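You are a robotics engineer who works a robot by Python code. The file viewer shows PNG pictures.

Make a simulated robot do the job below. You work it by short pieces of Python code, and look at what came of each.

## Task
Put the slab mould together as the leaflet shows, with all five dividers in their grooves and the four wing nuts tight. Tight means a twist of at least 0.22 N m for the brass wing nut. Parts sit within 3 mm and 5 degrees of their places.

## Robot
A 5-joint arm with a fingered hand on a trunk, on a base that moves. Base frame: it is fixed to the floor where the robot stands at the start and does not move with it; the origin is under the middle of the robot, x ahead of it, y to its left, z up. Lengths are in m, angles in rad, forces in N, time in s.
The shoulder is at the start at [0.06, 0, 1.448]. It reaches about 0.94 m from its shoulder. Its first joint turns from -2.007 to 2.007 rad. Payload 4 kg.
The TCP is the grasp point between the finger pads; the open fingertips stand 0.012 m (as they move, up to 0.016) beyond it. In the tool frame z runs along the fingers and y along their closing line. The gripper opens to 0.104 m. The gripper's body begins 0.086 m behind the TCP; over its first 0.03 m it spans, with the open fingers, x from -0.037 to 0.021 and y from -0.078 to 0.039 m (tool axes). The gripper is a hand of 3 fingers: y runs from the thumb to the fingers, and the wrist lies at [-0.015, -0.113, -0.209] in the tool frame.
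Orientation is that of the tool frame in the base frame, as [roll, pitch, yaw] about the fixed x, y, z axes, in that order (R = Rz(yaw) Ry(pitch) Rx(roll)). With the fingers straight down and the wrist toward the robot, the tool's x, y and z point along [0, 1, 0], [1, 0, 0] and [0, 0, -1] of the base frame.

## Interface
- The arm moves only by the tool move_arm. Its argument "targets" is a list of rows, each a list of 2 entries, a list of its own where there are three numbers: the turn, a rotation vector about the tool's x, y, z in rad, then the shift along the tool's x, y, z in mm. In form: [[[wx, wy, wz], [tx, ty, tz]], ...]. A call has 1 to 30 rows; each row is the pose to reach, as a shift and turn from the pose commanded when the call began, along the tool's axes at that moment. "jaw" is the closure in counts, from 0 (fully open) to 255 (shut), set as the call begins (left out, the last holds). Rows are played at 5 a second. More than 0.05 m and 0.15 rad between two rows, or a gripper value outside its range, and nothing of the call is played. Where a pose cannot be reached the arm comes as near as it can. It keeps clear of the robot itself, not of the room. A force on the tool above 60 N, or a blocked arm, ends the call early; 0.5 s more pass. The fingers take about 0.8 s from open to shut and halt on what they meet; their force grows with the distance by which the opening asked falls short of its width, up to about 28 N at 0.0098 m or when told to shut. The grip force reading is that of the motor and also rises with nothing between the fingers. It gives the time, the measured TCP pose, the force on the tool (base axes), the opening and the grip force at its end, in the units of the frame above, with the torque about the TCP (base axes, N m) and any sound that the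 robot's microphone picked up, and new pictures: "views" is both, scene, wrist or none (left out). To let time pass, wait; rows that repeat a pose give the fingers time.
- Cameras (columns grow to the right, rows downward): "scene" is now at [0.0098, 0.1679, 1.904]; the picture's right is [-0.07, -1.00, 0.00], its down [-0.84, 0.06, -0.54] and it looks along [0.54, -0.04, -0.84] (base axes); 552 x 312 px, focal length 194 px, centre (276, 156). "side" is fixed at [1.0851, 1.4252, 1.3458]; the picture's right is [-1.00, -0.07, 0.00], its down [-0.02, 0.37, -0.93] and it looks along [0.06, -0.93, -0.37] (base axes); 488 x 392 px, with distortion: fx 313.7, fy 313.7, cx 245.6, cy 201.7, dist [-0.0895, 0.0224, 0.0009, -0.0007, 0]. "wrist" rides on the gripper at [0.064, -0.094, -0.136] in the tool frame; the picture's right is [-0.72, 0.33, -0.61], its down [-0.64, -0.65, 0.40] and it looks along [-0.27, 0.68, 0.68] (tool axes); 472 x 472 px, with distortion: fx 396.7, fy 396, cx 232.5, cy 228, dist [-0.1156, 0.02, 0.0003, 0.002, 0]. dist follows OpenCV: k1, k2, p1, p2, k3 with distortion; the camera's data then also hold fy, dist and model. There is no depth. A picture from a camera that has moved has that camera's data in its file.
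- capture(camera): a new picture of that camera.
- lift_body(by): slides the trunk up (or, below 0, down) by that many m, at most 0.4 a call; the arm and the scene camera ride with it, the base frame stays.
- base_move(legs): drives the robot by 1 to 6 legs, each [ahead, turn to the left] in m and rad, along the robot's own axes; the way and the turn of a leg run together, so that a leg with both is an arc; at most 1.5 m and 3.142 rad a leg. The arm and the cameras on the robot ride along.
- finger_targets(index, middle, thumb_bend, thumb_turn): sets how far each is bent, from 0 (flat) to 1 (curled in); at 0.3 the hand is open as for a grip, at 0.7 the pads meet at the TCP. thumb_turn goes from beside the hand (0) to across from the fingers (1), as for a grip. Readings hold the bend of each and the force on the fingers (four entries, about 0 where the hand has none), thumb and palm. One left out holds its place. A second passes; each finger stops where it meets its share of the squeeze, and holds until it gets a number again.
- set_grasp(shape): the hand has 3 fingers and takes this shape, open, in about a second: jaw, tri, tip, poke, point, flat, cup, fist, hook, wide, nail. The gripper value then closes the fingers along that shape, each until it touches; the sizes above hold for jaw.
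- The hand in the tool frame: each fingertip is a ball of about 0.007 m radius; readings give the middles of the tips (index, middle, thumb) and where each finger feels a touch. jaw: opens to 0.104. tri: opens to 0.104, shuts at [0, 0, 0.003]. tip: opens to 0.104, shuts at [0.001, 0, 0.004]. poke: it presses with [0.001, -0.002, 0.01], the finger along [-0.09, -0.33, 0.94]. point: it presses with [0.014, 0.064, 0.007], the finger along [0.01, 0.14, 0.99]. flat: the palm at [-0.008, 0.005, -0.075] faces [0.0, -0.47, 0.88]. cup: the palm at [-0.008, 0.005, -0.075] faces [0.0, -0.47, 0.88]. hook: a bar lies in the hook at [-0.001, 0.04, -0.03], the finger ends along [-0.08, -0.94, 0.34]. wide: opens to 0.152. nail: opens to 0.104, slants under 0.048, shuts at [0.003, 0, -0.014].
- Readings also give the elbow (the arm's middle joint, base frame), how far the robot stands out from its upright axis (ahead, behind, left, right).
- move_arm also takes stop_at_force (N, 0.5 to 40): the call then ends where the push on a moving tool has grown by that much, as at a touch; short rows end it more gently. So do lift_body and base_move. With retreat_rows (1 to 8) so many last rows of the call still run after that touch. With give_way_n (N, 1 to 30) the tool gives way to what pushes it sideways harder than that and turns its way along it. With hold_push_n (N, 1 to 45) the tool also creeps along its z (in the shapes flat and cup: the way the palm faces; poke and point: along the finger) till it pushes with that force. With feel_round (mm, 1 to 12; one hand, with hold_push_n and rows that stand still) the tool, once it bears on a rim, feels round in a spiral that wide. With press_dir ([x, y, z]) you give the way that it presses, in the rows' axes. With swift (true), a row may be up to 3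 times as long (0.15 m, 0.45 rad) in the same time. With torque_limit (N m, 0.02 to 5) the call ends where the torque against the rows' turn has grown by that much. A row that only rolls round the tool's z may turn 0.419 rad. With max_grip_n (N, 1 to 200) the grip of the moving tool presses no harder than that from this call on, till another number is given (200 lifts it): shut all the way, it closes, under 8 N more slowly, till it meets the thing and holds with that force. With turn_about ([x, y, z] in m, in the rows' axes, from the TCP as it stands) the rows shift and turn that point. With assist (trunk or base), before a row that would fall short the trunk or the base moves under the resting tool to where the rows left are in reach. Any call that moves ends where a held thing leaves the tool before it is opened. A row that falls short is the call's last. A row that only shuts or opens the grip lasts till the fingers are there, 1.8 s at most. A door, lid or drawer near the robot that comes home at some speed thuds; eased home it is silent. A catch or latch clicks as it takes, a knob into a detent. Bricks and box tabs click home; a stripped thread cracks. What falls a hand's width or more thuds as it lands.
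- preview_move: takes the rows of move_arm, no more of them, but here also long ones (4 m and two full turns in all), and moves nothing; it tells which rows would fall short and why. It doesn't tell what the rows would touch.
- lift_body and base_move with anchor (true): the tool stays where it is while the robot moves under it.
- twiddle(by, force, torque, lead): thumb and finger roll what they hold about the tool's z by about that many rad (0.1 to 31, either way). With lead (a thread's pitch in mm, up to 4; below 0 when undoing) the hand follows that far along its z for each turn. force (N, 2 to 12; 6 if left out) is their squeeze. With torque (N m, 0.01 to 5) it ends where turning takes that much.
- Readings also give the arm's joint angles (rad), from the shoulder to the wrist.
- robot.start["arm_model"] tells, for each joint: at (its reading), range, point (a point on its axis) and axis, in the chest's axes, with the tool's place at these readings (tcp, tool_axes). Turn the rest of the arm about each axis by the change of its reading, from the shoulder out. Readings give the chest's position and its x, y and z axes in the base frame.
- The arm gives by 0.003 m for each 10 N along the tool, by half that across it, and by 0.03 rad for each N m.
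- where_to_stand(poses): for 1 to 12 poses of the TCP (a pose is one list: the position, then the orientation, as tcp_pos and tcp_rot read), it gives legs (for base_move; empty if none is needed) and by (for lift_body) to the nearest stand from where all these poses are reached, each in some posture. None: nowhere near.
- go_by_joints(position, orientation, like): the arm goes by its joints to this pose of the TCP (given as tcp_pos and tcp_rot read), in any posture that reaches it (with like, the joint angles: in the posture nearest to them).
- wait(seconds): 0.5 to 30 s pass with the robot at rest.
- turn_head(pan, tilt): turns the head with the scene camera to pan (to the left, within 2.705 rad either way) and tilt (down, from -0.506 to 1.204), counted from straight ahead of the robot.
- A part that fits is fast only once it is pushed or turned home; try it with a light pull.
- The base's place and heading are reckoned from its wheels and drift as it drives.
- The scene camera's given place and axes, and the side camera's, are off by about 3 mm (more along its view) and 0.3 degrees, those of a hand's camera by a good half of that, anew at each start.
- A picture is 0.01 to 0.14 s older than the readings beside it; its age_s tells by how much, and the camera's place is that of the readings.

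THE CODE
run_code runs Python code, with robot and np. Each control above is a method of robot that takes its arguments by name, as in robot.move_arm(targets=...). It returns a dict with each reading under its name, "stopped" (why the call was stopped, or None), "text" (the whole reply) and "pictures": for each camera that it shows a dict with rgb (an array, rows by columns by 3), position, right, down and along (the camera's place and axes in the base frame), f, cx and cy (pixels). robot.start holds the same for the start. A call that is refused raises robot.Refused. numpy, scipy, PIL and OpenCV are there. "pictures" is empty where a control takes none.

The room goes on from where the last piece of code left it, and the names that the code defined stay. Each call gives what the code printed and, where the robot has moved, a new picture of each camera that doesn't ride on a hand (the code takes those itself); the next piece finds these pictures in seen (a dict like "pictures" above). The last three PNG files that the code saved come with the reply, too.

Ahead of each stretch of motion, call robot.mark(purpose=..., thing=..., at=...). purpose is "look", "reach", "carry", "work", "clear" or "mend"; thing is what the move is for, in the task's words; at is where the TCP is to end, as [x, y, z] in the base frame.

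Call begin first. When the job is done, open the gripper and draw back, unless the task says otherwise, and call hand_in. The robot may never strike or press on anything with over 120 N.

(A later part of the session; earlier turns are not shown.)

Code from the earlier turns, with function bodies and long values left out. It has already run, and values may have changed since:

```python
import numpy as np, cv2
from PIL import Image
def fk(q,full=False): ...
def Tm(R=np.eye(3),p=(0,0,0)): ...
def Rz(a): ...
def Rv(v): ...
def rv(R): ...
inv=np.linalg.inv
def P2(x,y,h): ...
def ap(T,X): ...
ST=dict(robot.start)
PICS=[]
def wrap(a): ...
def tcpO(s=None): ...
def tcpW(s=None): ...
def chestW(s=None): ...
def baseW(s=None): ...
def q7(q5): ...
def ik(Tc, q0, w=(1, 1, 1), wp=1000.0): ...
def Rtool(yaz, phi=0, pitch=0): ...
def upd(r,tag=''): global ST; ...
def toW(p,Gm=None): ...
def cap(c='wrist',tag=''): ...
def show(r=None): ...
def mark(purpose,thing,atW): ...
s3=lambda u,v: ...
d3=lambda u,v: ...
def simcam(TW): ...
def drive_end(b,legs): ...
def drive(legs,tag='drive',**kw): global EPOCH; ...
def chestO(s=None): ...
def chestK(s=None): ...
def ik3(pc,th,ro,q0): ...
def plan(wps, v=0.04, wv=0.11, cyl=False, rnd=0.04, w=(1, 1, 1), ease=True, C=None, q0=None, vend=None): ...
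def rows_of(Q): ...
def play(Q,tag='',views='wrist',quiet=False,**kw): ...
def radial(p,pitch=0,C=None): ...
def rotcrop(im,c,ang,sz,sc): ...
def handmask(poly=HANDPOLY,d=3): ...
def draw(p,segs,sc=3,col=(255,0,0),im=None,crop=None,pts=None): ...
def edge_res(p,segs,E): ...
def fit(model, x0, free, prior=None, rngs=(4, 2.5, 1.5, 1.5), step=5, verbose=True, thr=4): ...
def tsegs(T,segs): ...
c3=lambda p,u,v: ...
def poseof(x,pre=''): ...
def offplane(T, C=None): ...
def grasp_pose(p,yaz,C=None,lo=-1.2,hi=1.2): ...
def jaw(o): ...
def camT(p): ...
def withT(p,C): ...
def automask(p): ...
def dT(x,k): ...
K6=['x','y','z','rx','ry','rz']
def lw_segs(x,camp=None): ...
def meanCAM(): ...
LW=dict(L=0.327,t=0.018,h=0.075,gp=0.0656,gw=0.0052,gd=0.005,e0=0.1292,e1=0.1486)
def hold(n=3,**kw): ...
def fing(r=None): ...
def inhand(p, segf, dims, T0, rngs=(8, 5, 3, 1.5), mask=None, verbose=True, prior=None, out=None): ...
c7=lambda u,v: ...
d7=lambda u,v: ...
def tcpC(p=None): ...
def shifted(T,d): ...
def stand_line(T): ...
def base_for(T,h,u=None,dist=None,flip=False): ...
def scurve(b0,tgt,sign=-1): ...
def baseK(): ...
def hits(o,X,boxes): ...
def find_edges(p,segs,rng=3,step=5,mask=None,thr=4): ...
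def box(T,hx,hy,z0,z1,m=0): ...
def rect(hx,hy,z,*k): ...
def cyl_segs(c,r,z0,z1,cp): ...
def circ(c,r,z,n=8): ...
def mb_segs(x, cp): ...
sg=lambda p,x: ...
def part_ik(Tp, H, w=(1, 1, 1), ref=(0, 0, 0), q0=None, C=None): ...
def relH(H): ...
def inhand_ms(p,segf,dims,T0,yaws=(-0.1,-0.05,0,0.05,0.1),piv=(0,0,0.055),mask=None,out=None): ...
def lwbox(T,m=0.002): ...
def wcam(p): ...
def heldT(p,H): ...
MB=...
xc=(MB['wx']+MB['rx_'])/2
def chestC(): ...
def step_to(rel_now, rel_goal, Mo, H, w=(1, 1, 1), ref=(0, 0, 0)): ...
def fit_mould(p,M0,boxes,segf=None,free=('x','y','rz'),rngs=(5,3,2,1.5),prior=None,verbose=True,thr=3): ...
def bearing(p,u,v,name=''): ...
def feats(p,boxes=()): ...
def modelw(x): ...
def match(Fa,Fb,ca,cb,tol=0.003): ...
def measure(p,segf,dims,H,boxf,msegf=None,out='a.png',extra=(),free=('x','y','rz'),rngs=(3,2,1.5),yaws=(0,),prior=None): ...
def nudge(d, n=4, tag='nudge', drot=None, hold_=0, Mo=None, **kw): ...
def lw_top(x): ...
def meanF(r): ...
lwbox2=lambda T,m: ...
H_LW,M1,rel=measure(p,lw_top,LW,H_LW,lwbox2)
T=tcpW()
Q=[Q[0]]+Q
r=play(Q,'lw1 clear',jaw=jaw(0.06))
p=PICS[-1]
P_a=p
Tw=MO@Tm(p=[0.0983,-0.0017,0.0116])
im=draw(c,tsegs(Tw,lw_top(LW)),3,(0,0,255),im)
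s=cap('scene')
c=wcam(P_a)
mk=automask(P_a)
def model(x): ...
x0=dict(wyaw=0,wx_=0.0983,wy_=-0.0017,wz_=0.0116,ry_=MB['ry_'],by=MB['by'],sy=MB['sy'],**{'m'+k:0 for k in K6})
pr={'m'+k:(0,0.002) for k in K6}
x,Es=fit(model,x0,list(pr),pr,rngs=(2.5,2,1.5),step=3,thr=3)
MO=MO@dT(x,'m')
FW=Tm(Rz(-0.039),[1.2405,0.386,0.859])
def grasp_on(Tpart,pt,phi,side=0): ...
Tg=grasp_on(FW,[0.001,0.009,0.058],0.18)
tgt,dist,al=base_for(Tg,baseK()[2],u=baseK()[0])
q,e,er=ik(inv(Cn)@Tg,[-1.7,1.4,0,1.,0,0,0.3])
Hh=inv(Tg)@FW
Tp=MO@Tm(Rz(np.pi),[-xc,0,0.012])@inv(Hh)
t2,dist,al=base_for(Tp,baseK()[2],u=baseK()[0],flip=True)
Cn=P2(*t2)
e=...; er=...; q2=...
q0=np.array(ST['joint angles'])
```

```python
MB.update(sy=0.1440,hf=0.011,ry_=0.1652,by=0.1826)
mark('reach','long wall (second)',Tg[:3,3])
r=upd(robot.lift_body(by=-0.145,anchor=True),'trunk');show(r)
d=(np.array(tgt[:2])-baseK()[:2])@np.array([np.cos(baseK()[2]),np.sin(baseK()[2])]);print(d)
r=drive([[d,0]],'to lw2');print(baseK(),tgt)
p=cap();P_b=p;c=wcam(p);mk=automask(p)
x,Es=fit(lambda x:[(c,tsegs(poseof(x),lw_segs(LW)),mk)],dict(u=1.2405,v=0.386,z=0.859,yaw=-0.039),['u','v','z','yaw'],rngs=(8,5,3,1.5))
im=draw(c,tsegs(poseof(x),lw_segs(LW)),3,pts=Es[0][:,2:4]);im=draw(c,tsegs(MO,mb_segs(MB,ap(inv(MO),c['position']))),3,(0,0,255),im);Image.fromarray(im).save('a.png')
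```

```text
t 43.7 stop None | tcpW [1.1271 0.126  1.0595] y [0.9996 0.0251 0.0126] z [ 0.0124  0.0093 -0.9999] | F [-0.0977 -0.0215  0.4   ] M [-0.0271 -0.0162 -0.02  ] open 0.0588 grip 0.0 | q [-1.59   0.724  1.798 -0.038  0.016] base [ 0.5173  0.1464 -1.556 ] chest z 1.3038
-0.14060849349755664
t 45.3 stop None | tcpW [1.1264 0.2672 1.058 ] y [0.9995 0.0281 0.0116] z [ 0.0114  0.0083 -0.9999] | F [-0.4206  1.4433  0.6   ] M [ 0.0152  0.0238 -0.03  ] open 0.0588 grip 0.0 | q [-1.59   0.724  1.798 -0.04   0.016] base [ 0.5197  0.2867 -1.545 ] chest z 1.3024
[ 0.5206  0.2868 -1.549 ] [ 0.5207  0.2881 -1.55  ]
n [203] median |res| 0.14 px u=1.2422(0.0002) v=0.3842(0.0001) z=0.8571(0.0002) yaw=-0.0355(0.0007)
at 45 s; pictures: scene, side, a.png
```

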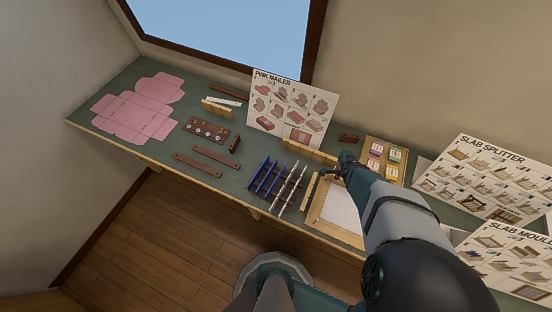

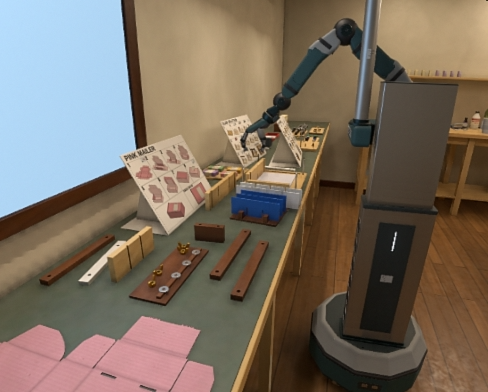

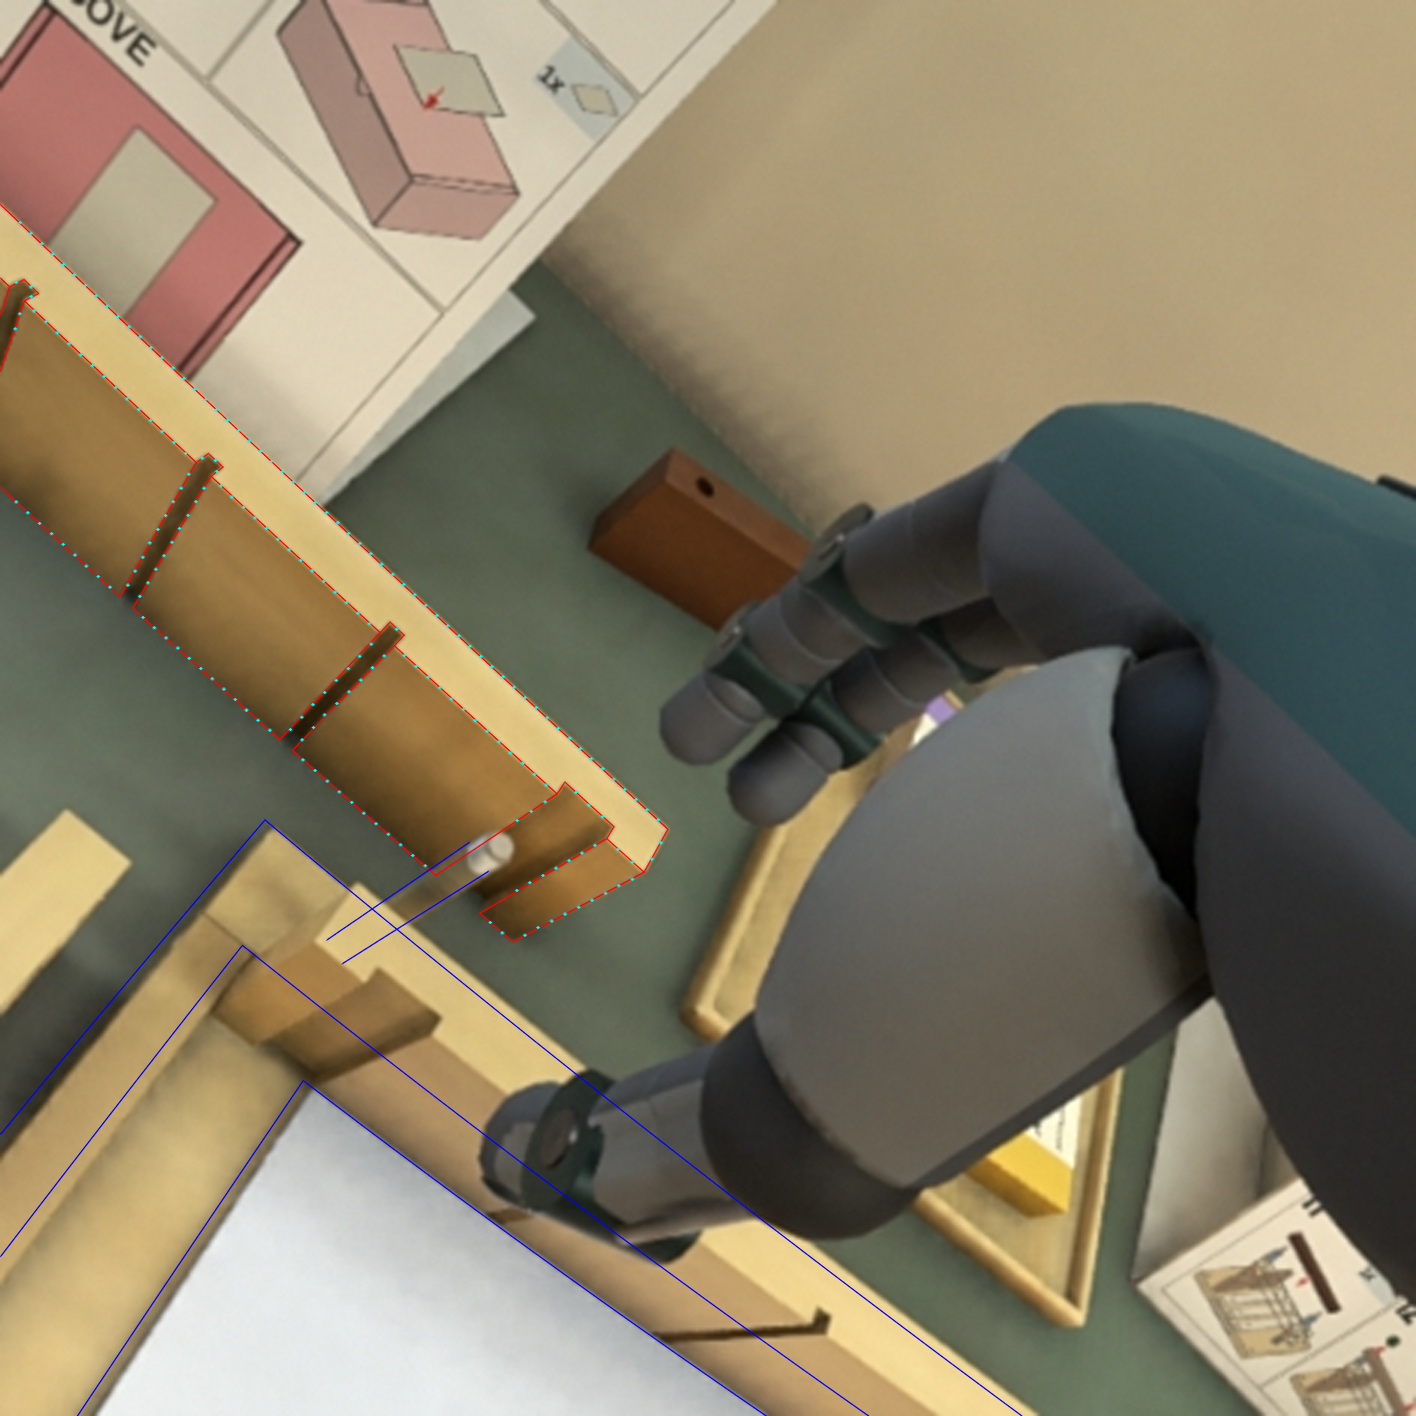

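```python
FW=poseof(x);OFF=np.array([0.0013,-0.0024,0])
def model(x):
    M=MO@dT(x,'m');Tw=M@Tm(Rz(x['wyaw']),[x['wx_'],x['wy_'],x['wz_']]);d=dict(MB,**{k:x[k] for k in('ry_','by','sy','wy','hf','bx')})
    return [(c,tsegs(M,mb_segs(d,ap(inv(M),c['position']))),(mk,[lwbox2(Tw,0.0003)])),(c,tsegs(Tw,lw_top(LW)),mk)]
x0=dict(MB,wyaw=0,wx_=0.0981,wy_=-0.0004,wz_=0.011,**{'m'+k:0 for k in K6});x0['my']=-0.002
pr={'m'+k:(0,0.003) for k in K6};pr.update(wx_=(0.0981,0.0003),wyaw=(0,0.001),wz_=(0.011,0.0005),wy_=(-0.0004,0.0003),ry_=(0.165,0.002),by=(0.182,0.002),sy=(0.144,0.002),wy=(0.13,0.002),bx=(0.1416,0.002),hf=(0.011,0.001))
x,Es=fit(model,x0,list(pr),pr,rngs=(3,2,1.5),step=3,thr=3);M=model(x)
im=draw(c,M[0][1],5,pts=Es[0][:,2:4]);im=draw(c,M[1][1],5,(0,0,255),im,crop=(0,250,260,472));Image.fromarray(im).save('b.png')
MO=MO@dT(x,'m');MO[:3,:3]=Rz(rv(MO[:3,:3])[2])
def grasp_at(pt,yaz,C=None):
    T,phi=grasp_pose(pt,yaz,C);T,phi=grasp_pose(np.array(pt)+T[:3,:3]@OFF,yaz,C);return T,phi
Tg,phi=grasp_at(ap(FW,[0,0.009,0.058]),rv(FW[:3,:3])[2]);print(phi)
Q=plan([shifted(Tg,[-0.02,-0.015,0.10]),shifted(Tg,[0,0,0.035])],v=0.035);print(len(Q))
r=play(Q,'lw2 pre',jaw=jaw(0.05));p=PICS[-1]
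H,sc=inhand_ms(p,lw_segs,LW,inv(tcpC(p))@FW,yaws=(0,),out='a.png');FW2=tcpW()@H;print(sc,FW2[:3,3],rv(FW2[:3,:3]),(tcpC(p)@H)[:3,3])
```

```text
n [197, 173] median |res| 0.06 px mx=0.0005(0.0002) my=-0.0027(0.0003) mz=-0.0011(0.0005) mrx=0.0021(0.0018) mry=-0.0018(0.0021) mrz=0.0025(0.0009) wx_=0.0980(0.0002) wyaw=-0.0001(0.0008) wz_=0.0108(0.0004) wy_=-0.0004(0.0003) ry_=0.1644(0.0003) by=0.1817(0.0003) sy=0.1460(0.0003) wy=0.1288(0.0003) bx=0.1418(0.0002) hf=0.0110(0.0010)
0.17860071028377295
10
t 47.7 stop None | tcpW [1.2382 0.3949 0.9513] y [ 0.9994 -0.0333 -0.0026] z [ 0.0034  0.177  -0.9842] | F [-0.6951 -0.5629  0.5   ] M [ 0.0217 -0.0055  0.01  ] open 0.0504 grip 0.1 | q [-1.747  1.251  1.087  0.138  0.291] base [ 0.5197  0.2867 -1.545 ] chest z 1.3036
   >> ["joints allow a turn about the tool's z of: [0.0, 0.0]"]
243 [1.2391 0.3825 0.8582] [ 0.0026 -0.0015 -0.0346] [1.2405 0.382  0.8564]
at 48 s; pictures: scene, side, b.png, a.png
```

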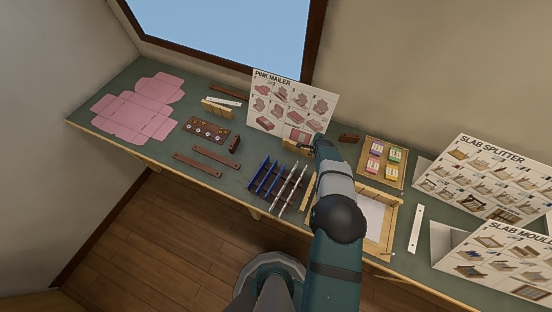

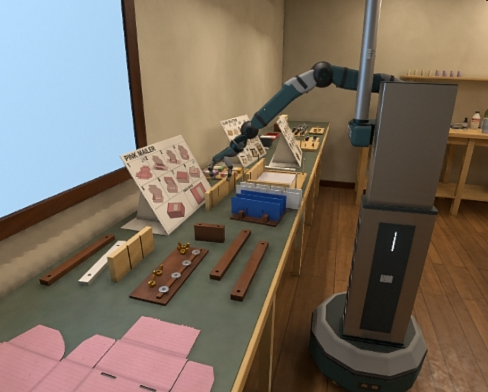

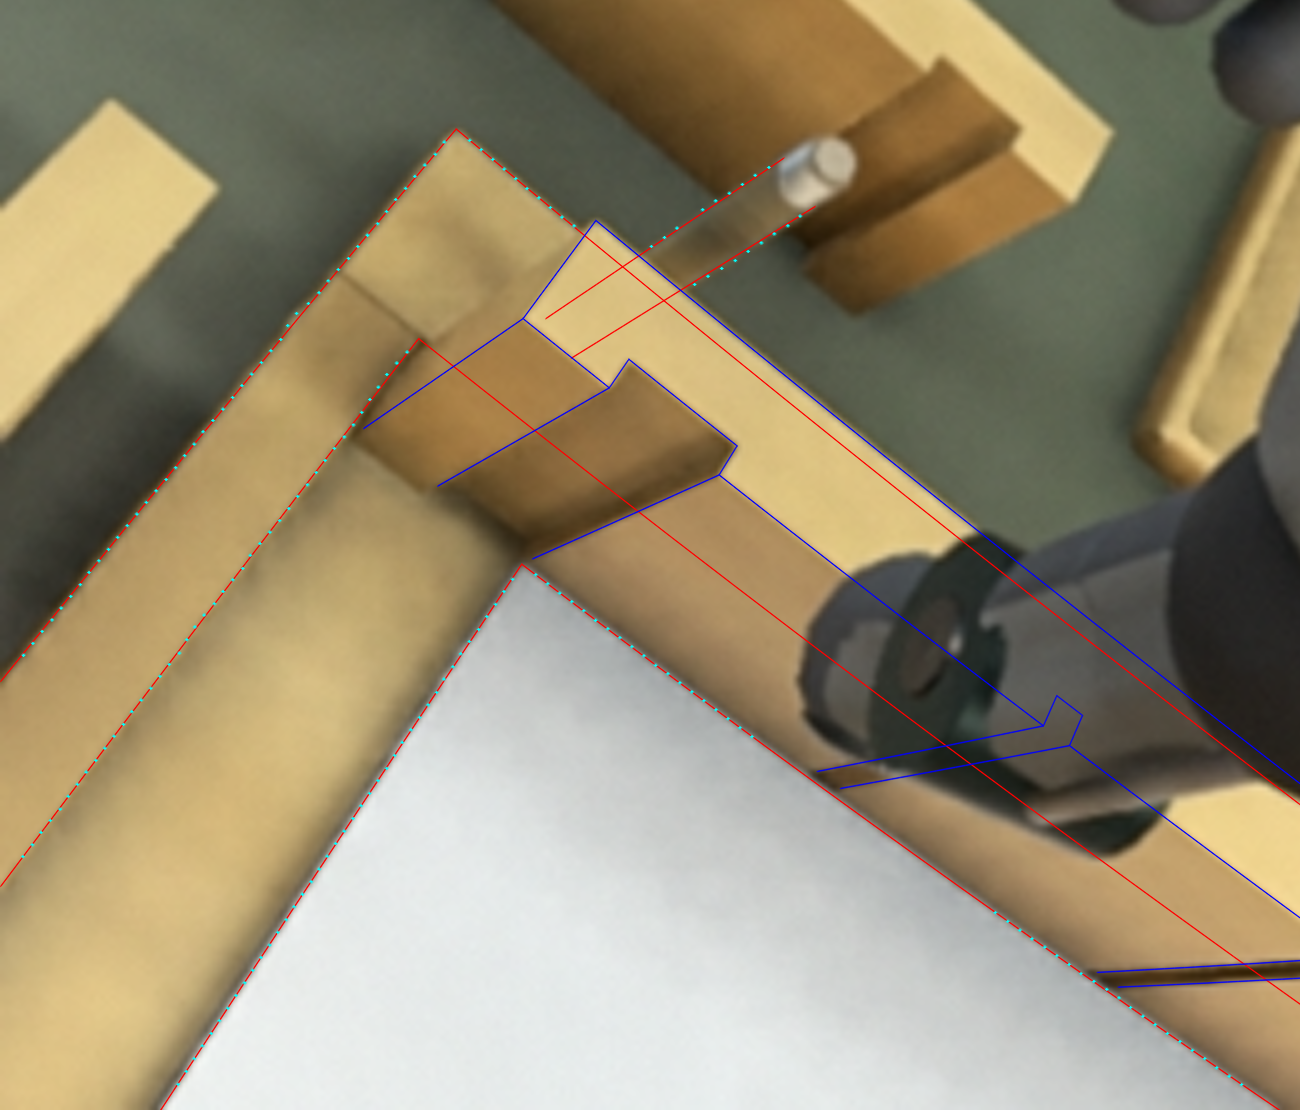

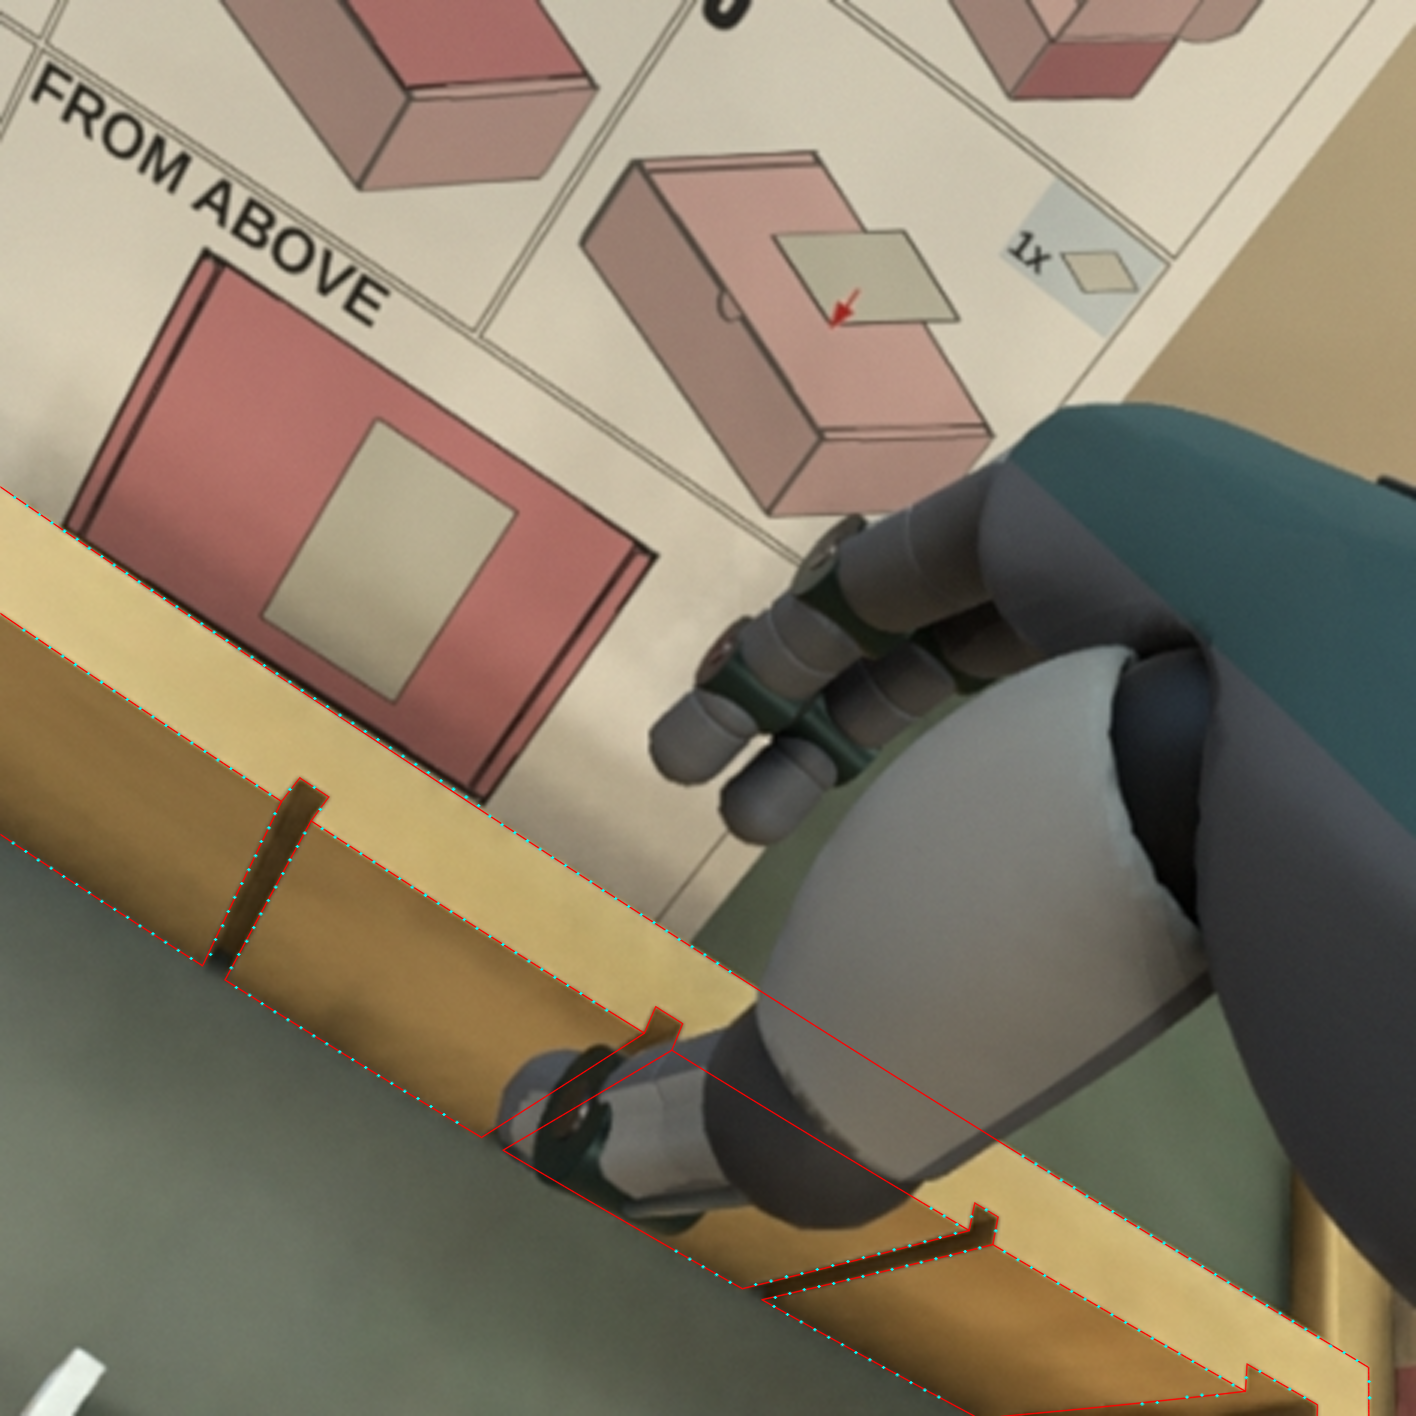

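```python
MB.update(wy=0.1293,ry_=0.1647,by=0.182,sy=0.145)
FW=Tm(Rz(rv(FW2[:3,:3])[2]),FW2[:3,3])
Tg,phi=grasp_at(ap(FW,[0,0.009,0.057]),rv(FW[:3,:3])[2]);print(phi)
r=play(plan([Tg],v=0.02),'lw2 down')
def grip(n=16,tag='grip',extra=4):
    r=hold(1,tag=tag,jaw=255,max_grip_n=n,views=None,quiet=True);fing(r)
    for i in range(3):
        if r['finger forces'][4]>0.7*n: break
        r=upd(robot.wait(seconds=0.5));fing(r)
    show(r);return r
r=grip(16,'lw2 grip');p=cap()
H,sc=inhand_ms(p,lw_segs,LW,inv(tcpW())@FW,yaws=(0,));print(sc,relH(H),ap(H,[0,0,.055]));Wp=tcpW()@H;print(Wp[:3,3],rv(Wp[:3,:3]))
if ST['finger forces'][4]>8:
    mark('carry','long wall (second)',ap(MO,[-xc,0,0.07]))
    r=play(plan([shifted(tcpW(),[0,0,0.07]),shifted(tcpW(),[-0.05,0,0.19])],v=0.035),'lw2 lift');fing();p=PICS[-1]
    H_LW,sc=inhand_ms(p,lw_segs,LW,H,out='a.png');print(sc,relH(H_LW),ap(H_LW,[0,0,.055]))
```

```text
0.1773607286892522
t 48.8 stop None | tcpW [1.2383 0.3928 0.9132] y [ 0.9994 -0.0353 -0.0026] z [ 0.0037  0.1751 -0.9845] | F [-0.9104  0.4137  0.    ] M [0.0098 0.0022 0.01  ] open 0.0504 grip 0.1 | q [-1.744  1.339  1.028  0.108  0.288] base [ 0.5197  0.2867 -1.545 ] chest z 1.3036
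   >> ["joints allow a turn about the tool's z of: [0.0, 0.0]"]
   >> ['mean force: [0.08, -0.23, 0.02]', 'touch: [[0.0066, 0.0069, 0.0035], [-0.0107, 0.0077, 0.0046], [0.0011, -0.0108, 0.0031]]', "joints allow a turn about the tool's z of: [0.0, 0.0]"]
bend [0.67, 0.66, 0.63, 1.0] ff [6.8, 3.7, 0.1, 0.1, 9.9, 0.1] tips [[0.0053, 0.012, 0.0037], [-0.011, 0.0129, 0.0041], [0.0006, -0.0161, 0.0015]] touch [[0.0066, 0.0069, 0.0035], [-0.0107, 0.0077, 0.0046], [0.0011, -0.0108, 0.0031]]
bend [0.67, 0.66, 0.63, 1.0] ff [8.9, 4.8, 0.0, 0.0, 13.5, 0.0] tips [[0.0053, 0.0123, 0.0038], [-0.011, 0.0129, 0.0041], [0.0, -0.0149, 0.0021]] touch [[0.005, 0.0076, 0.0039], [-0.0115, 0.008, 0.0043], [0.0002, -0.0102, 0.0016]]
t 51.4 stop None | tcpW [1.2383 0.3929 0.9131] y [ 0.9994 -0.0337 -0.0006] z [ 0.0053  0.175  -0.9846] | F [ 0.1176 -0.9981  0.5   ] M [-0.0314  0.0033  0.01  ] open 0.0146 grip 15.8 | q [-1.744  1.339  1.028  0.108  0.288] base [ 0.5197  0.2867 -1.545 ] chest z 1.3036
267 [-0.1738 -0.0108 -0.0009] [-0.01    0.0008 -0.0011]
[1.2393 0.383  0.8575] [ 0.002  -0.0101 -0.0356]
t 53.6 stop None | tcpW [1.1869 0.3921 1.1054] y [ 0.9995 -0.0301 -0.0035] z [ 0.002   0.183  -0.9831] | F [-0.3791  0.326  -2.5   ] M [ 0.0055  0.0217 -0.01  ] open 0.0145 grip 15.4 | q [-1.758  0.806  1.475  0.197  0.298] base [ 0.5197  0.2867 -1.545 ] chest z 1.3036
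   >> ['touch: [[0.0051, 0.0083, 0.004], [-0.0112, 0.0065, 0.004], [0.0001, -0.0107, 0.0026]]', "joints allow a turn about the tool's z of: [0.0, 0.0]"]
bend [0.67, 0.66, 0.63, 1.0] ff [9.2, 4.9, 0.1, 0.1, 14.1, 0.0] tips [[0.0053, 0.0123, 0.0038], [-0.0112, 0.012, 0.0043], [0.0, -0.0149, 0.0021]] touch [[0.0051, 0.0083, 0.004], [-0.0112, 0.0065, 0.004], [0.0001, -0.0107, 0.0026]]
292 [-0.0727 -0.004  -0.0181] [-0.0105  0.0006  0.0004]
at 54 s; pictures: scene, side, a.png
```

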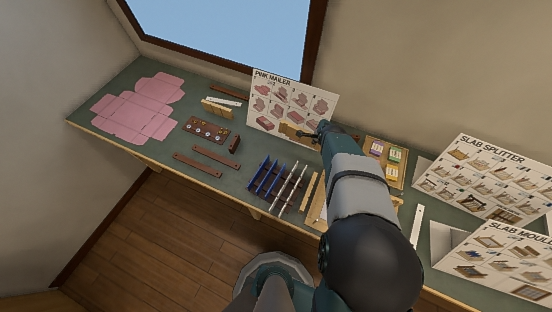

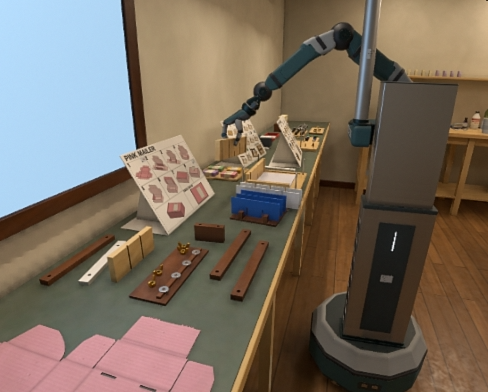

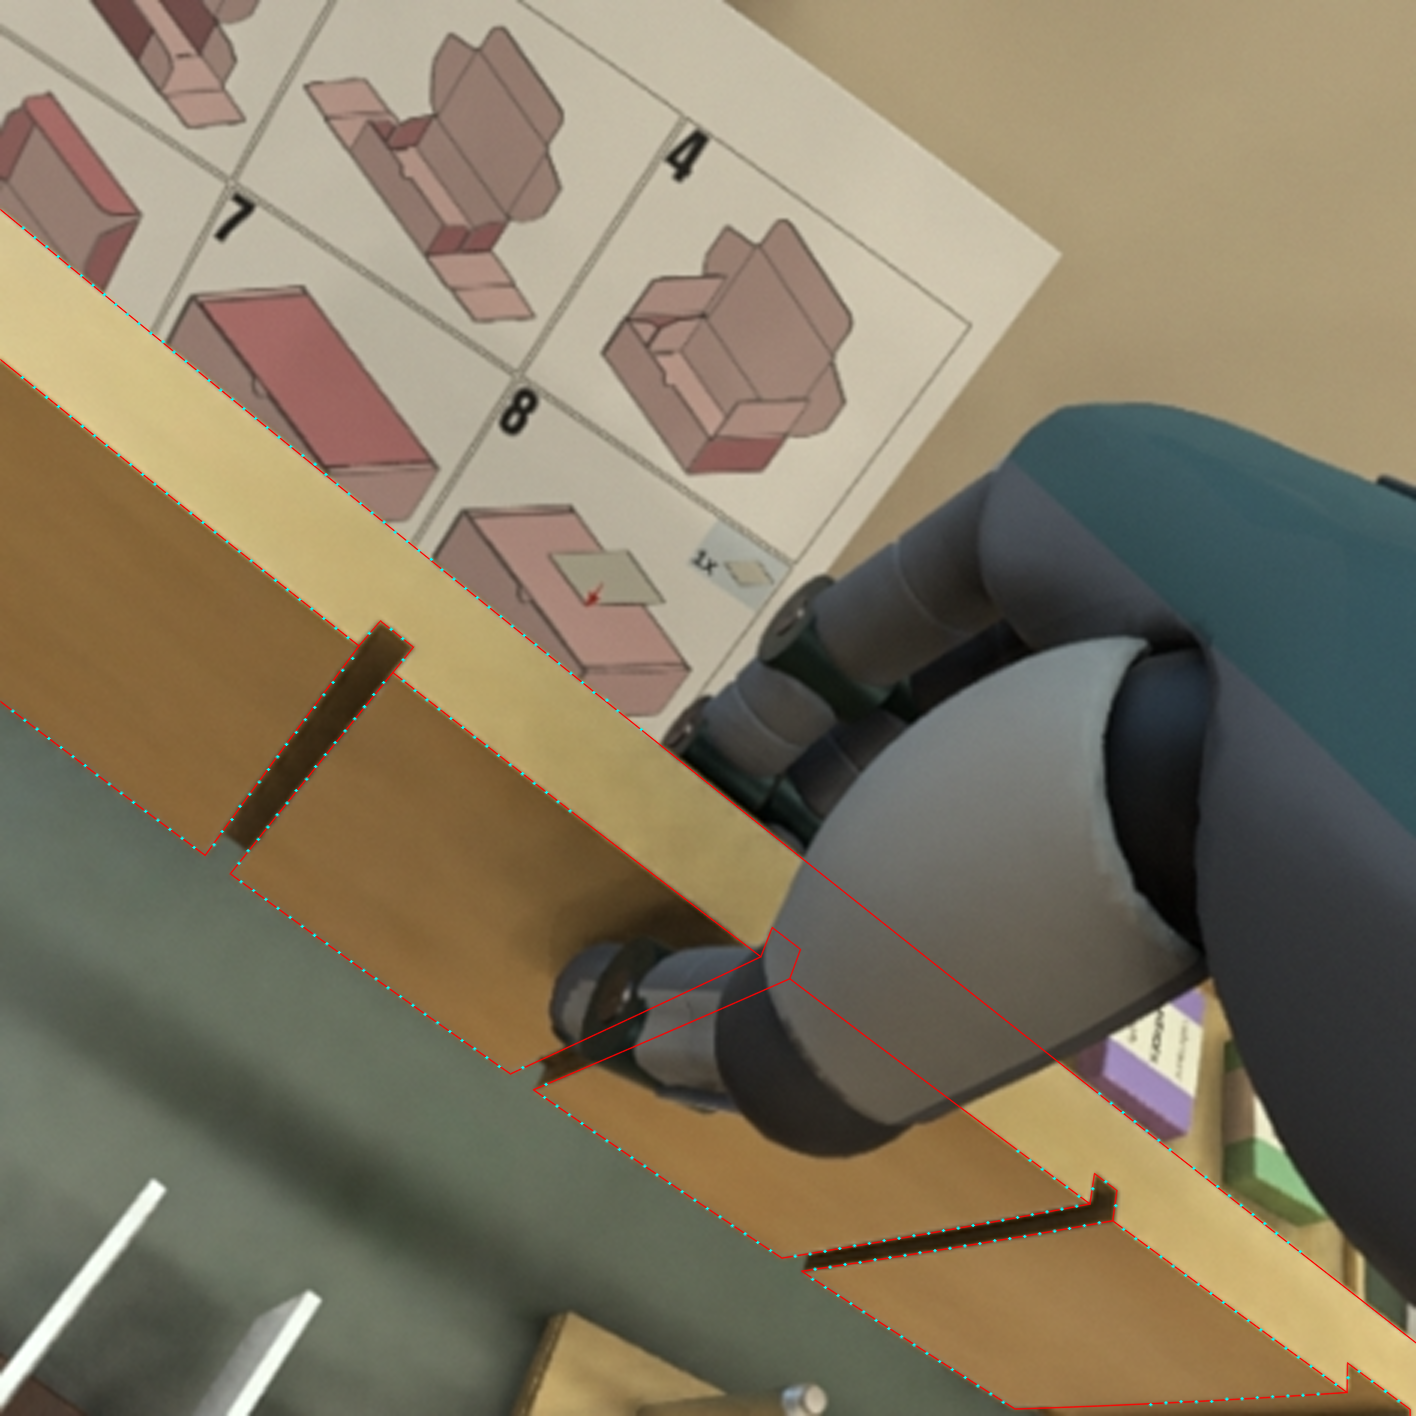

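```python
H0_LW=H.copy()   # the pose in the hand as it was gripped
Tp=MO@Tm(Rz(np.pi),[-xc,0,0.012])@inv(H0_LW);t2,dist,al=base_for(Tp,baseK()[2],u=baseK()[0],flip=True);print(t2)
Cn=P2(*t2);Cn[2,3]=chestK()[2,3];q2,e,er=ik(inv(Cn)@shifted(Tp,[0.01,0,0.215]),[-1.7,1.2,0,1.,0,1.5,-2.8]);print(q2,e,er)
Q=plan([q2],v=0.04,wv=0.135);print(len(Q))
C=chestK();Ht=H_LW@Tm(p=[0,.009,.057])@Tm(Rv([0.15,0,0]))@Tm(p=[0,-.009,-.057])
print(np.array([np.r_[(C@fk(q))[:3,3],ap(C@fk(q)@Ht,[[0,.165,0],[0,-.165,0]]).ravel()] for q in Q[::3]]))
print(robot.preview_move(targets=rows_of(Q[:31]))['text'])
```

```text
[ 0.5195  0.1115 -1.5514]
[-1.7586  0.7554  0.      1.4481  0.      1.5932 -2.8577] 4.528148408580055e-09 [-0.0009 -0.0023  0.0019]
30
[[1.1869 0.3921 1.1054 1.1956 0.5558 1.091  1.1799 0.2372 1.0064]
 [1.1687 0.3842 1.1083 1.1402 0.541  1.0677 1.1907 0.2165 1.0358]
 [1.1439 0.3734 1.1123 1.0629 0.5023 1.0499 1.2139 0.2094 1.0669]
 [1.119  0.3627 1.1162 0.9934 0.4458 1.0502 1.2372 0.2257 1.0822]
 [1.0942 0.3519 1.1202 0.9411 0.3784 1.0663 1.2491 0.2609 1.0803]
 [1.0694 0.3411 1.1241 0.9114 0.3085 1.092  1.2403 0.3071 1.0649]
 [1.0445 0.3303 1.1281 0.9046 0.2444 1.1187 1.2061 0.3556 1.0436]
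 [1.0197 0.3195 1.1321 0.9156 0.1923 1.1377 1.1478 0.3985 1.0262]
 [0.9949 0.3087 1.136  0.9356 0.1554 1.1424 1.0722 0.4306 1.0218]
 [0.9712 0.2985 1.1398 0.9535 0.1352 1.131  0.9934 0.4485 1.0356]]
would fall short: row 29 (row 29: the arm can't take that pose from this posture; short by 0.003 m and 6.248 rad; another posture of the arm reaches the last pose; with assist the robot looks for a place from which the rows are in reach)
fingertips at the last pose, as now bent (base frame): [[0.993, 0.078, 1.137], [0.997, 0.093, 1.134], [1.02, 0.077, 1.138]]
at 54 s; pictures: scene, side
```

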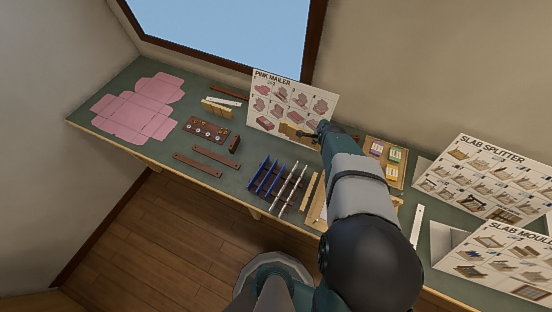

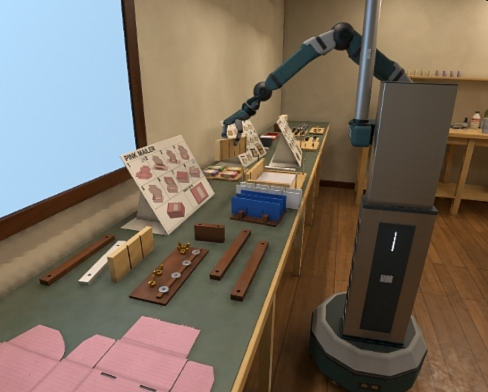

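```python
def rows_of(Q):
    T0i=inv(fk(Q[0]));out=[];prev=np.zeros(3)
    for q in Q[1:]:
        D=T0i@fk(q);w_=rv(D[:3,:3]);n=np.linalg.norm(w_)
        if n>1e-6:
            alt=w_*(1-2*np.pi/n)
            if np.linalg.norm(alt-prev)<np.linalg.norm(w_-prev): w_=alt
        prev=w_;out.append([[float(x) for x in w_],[float(x*1000) for x in D[:3,3]]])
    return out
t=robot.preview_move(targets=rows_of(Q[:31]))['text'];print(t)
if t.startswith('every'):
    r=play(Q,'lw2 flip');fing();p=PICS[-1]
    best=None
    for a in(0,0.07,0.14,0.21,-0.07):
        H,sc=inhand_ms(p,lw_segs,LW,H_LW@Tm(p=[0,.009,.057])@Tm(Rv([a,0,0]))@Tm(p=[0,-.009,-.057]),yaws=(0,))
        if best is None or sc>best[1]: best=(H,sc)
    H_LW,sc=inhand_ms(p,lw_segs,LW,best[0],yaws=(0,),out='a.png');print(sc,relH(H_LW),ap(H_LW,[0,0,.055]));Wp=tcpW()@H_LW;print(Wp[:3,3],rv(Rz(np.pi)@Wp[:3,:3]))
```

```text
every row is in reach
fingertips at the last pose, as now bent (base frame): [[0.993, 0.078, 1.137], [0.997, 0.093, 1.134], [1.02, 0.077, 1.138]]
t 59.7 stop None | tcpW [0.9646 0.296  1.1397] y [-0.9998  0.0174 -0.0104] z [ 0.0073 -0.1693 -0.9855] | F [-0.01    0.5098 -3.7   ] M [-0.0119  0.0076  0.    ] open 0.0133 grip 16.2 | q [-1.758  0.757  1.447  1.592 -2.861] base [ 0.5197  0.2867 -1.545 ] chest z 1.3036
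   >> ['touch: [[0.0063, 0.0084, 0.0042], [-0.0111, 0.0061, 0.0028], [0.0014, -0.0101, 0.0024]]', "joints allow a turn about the tool's z of: [0.0, 0.0]"]
bend [0.66, 0.66, 0.64, 1.0] ff [8.8, 4.8, 0.1, 0.0, 13.5, 0.0] tips [[0.0067, 0.0115, 0.0042], [-0.011, 0.0123, 0.0032], [0.0017, -0.0151, 0.003]] touch [[0.0063, 0.0084, 0.0042], [-0.0111, 0.0061, 0.0028], [0.0014, -0.0101, 0.0024]]
288 [-0.0023  0.0016 -0.0141] [-0.0103  0.0005  0.0017]
[0.9647 0.2967 1.0821] [ 0.1678  0.0117 -0.0322]
at 60 s; pictures: scene, side, a.png
```

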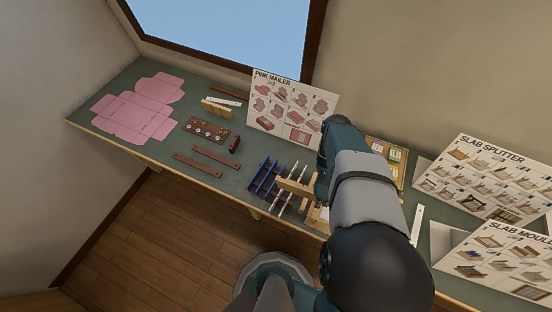

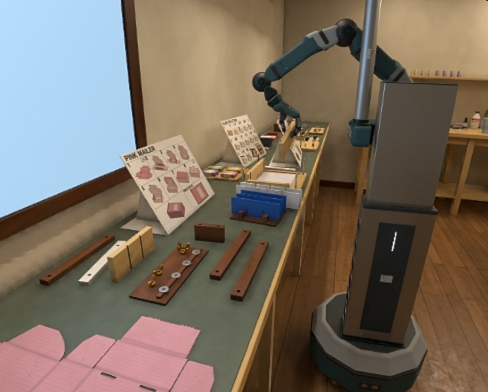

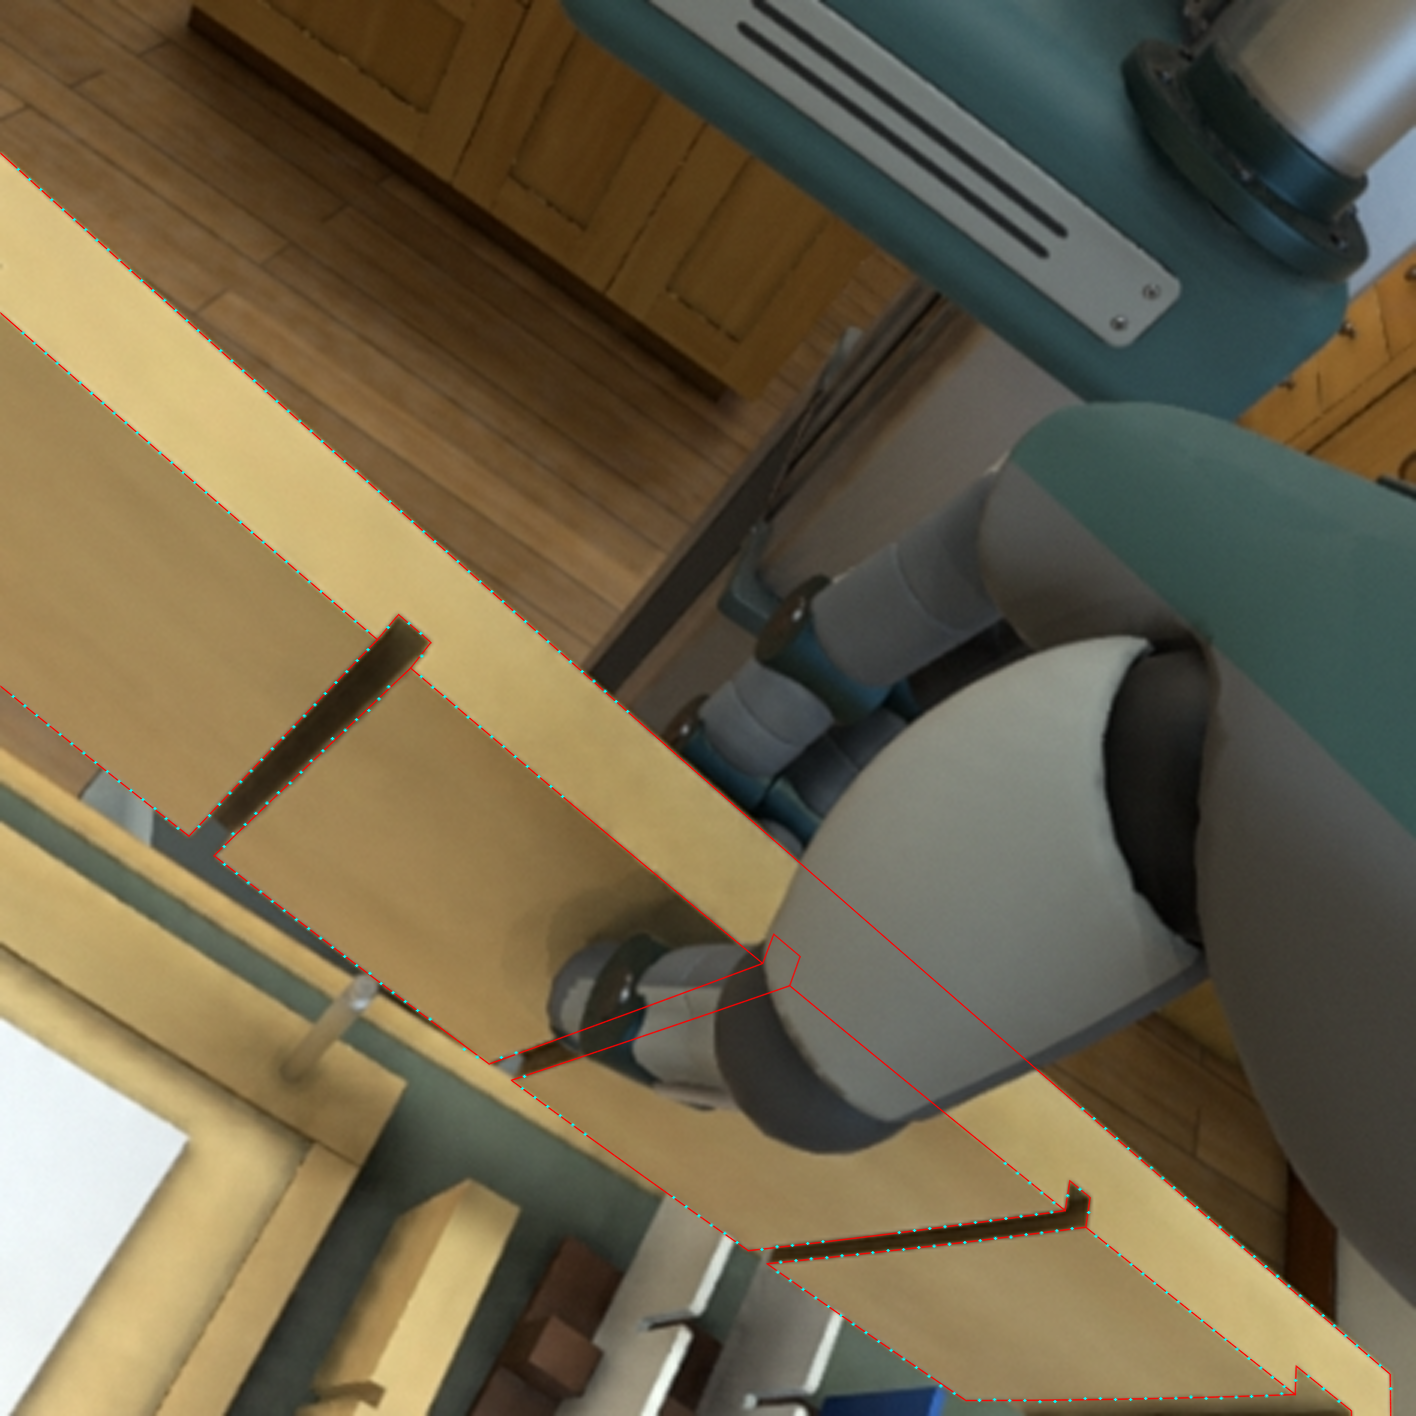

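```python
P_f=p;Th=heldT(p,H_LW)
M1,c,S,E=fit_mould(p,MO,[lwbox(Th)],rngs=(8,5,3,1.5),free=('x','y','z','rz'));print((inv(MO)@M1)[:3,3])
Image.fromarray(draw(c,S,5,pts=E[:,2:4],crop=(0,250,260,472))).save('b.png')
def pivoted(H,a,piv=(0,.009,.057)): return H@Tm(p=piv)@Tm(Rv([a,0,0]))@Tm(p=-np.array(piv))
Hl=pivoted(H_LW,-0.12);NEAR=Tm(Rz(np.pi),[-xc,0,0.011])
Tp=M1@NEAR@inv(Hl);t2,dist,al=base_for(Tp,baseK()[2],u=baseK()[0],flip=True);print(t2,baseK())
Cn=P2(*t2);Cn[2,3]=chestK()[2,3];print(ik(inv(Cn)@Tp,[-1.7,1.2,0,1.,0,1.5,-2.8]))
def straight(t): b=baseK();return (np.array(t[:2])-b[:2])@np.array([np.cos(b[2]),np.sin(b[2])])
MO=M1
r=drive([[straight(t2),0]],'to near');print(baseK(),t2)
p=cap();H_LW,sc=inhand_ms(p,lw_segs,LW,H_LW,yaws=(0,));print(sc,relH(H_LW));Th=heldT(p,H_LW)
M1,c,S,E=fit_mould(p,MO,[lwbox(Th)],rngs=(8,5,3,1.5),free=('x','y','z','rz'));print((inv(MO)@M1)[:3,3])
Image.fromarray(draw(c,S,3,pts=E[:,2:4])).save('a.png')
```

```text
n [234] median |res| 0.14 px x=-0.0049(0.0002) y=-0.0000(0.0001) z=-0.0006(0.0005) rz=-0.0023(0.0010)
[-0.0049 -0.     -0.0006]
[ 0.5195  0.1358 -1.5522] [ 0.5195  0.2883 -1.5522]
(array([-1.7051,  1.1491,  0.    ,  1.4166,  0.    ,  1.2348, -2.9411]), np.float64(2.104900856936983e-10), array([-0.    , -0.0001,  0.0001]))
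t 61.2 stop None | tcpW [0.9687 0.1472 1.1393] y [-0.9998  0.0161 -0.0124] z [ 0.0095 -0.1704 -0.9853] | F [ 0.1738  0.1407 -2.3   ] M [-0.0412  0.0012  0.    ] open 0.0133 grip 16.4 | q [-1.758  0.757  1.447  1.592 -2.859] base [ 0.5229  0.1364 -1.546 ] chest z 1.3042
[ 0.5237  0.1382 -1.5493] [ 0.5195  0.1358 -1.5522]
301 [ 0.009   0.0054 -0.0197]
n [287] median |res| 0.18 px x=-0.0011(0.0002) y=0.0029(0.0003) z=0.0003(0.0005) rz=0.0010(0.0005)
[-0.0011  0.0029  0.0003]
at 61 s; pictures: scene, side, b.png, a.png
```

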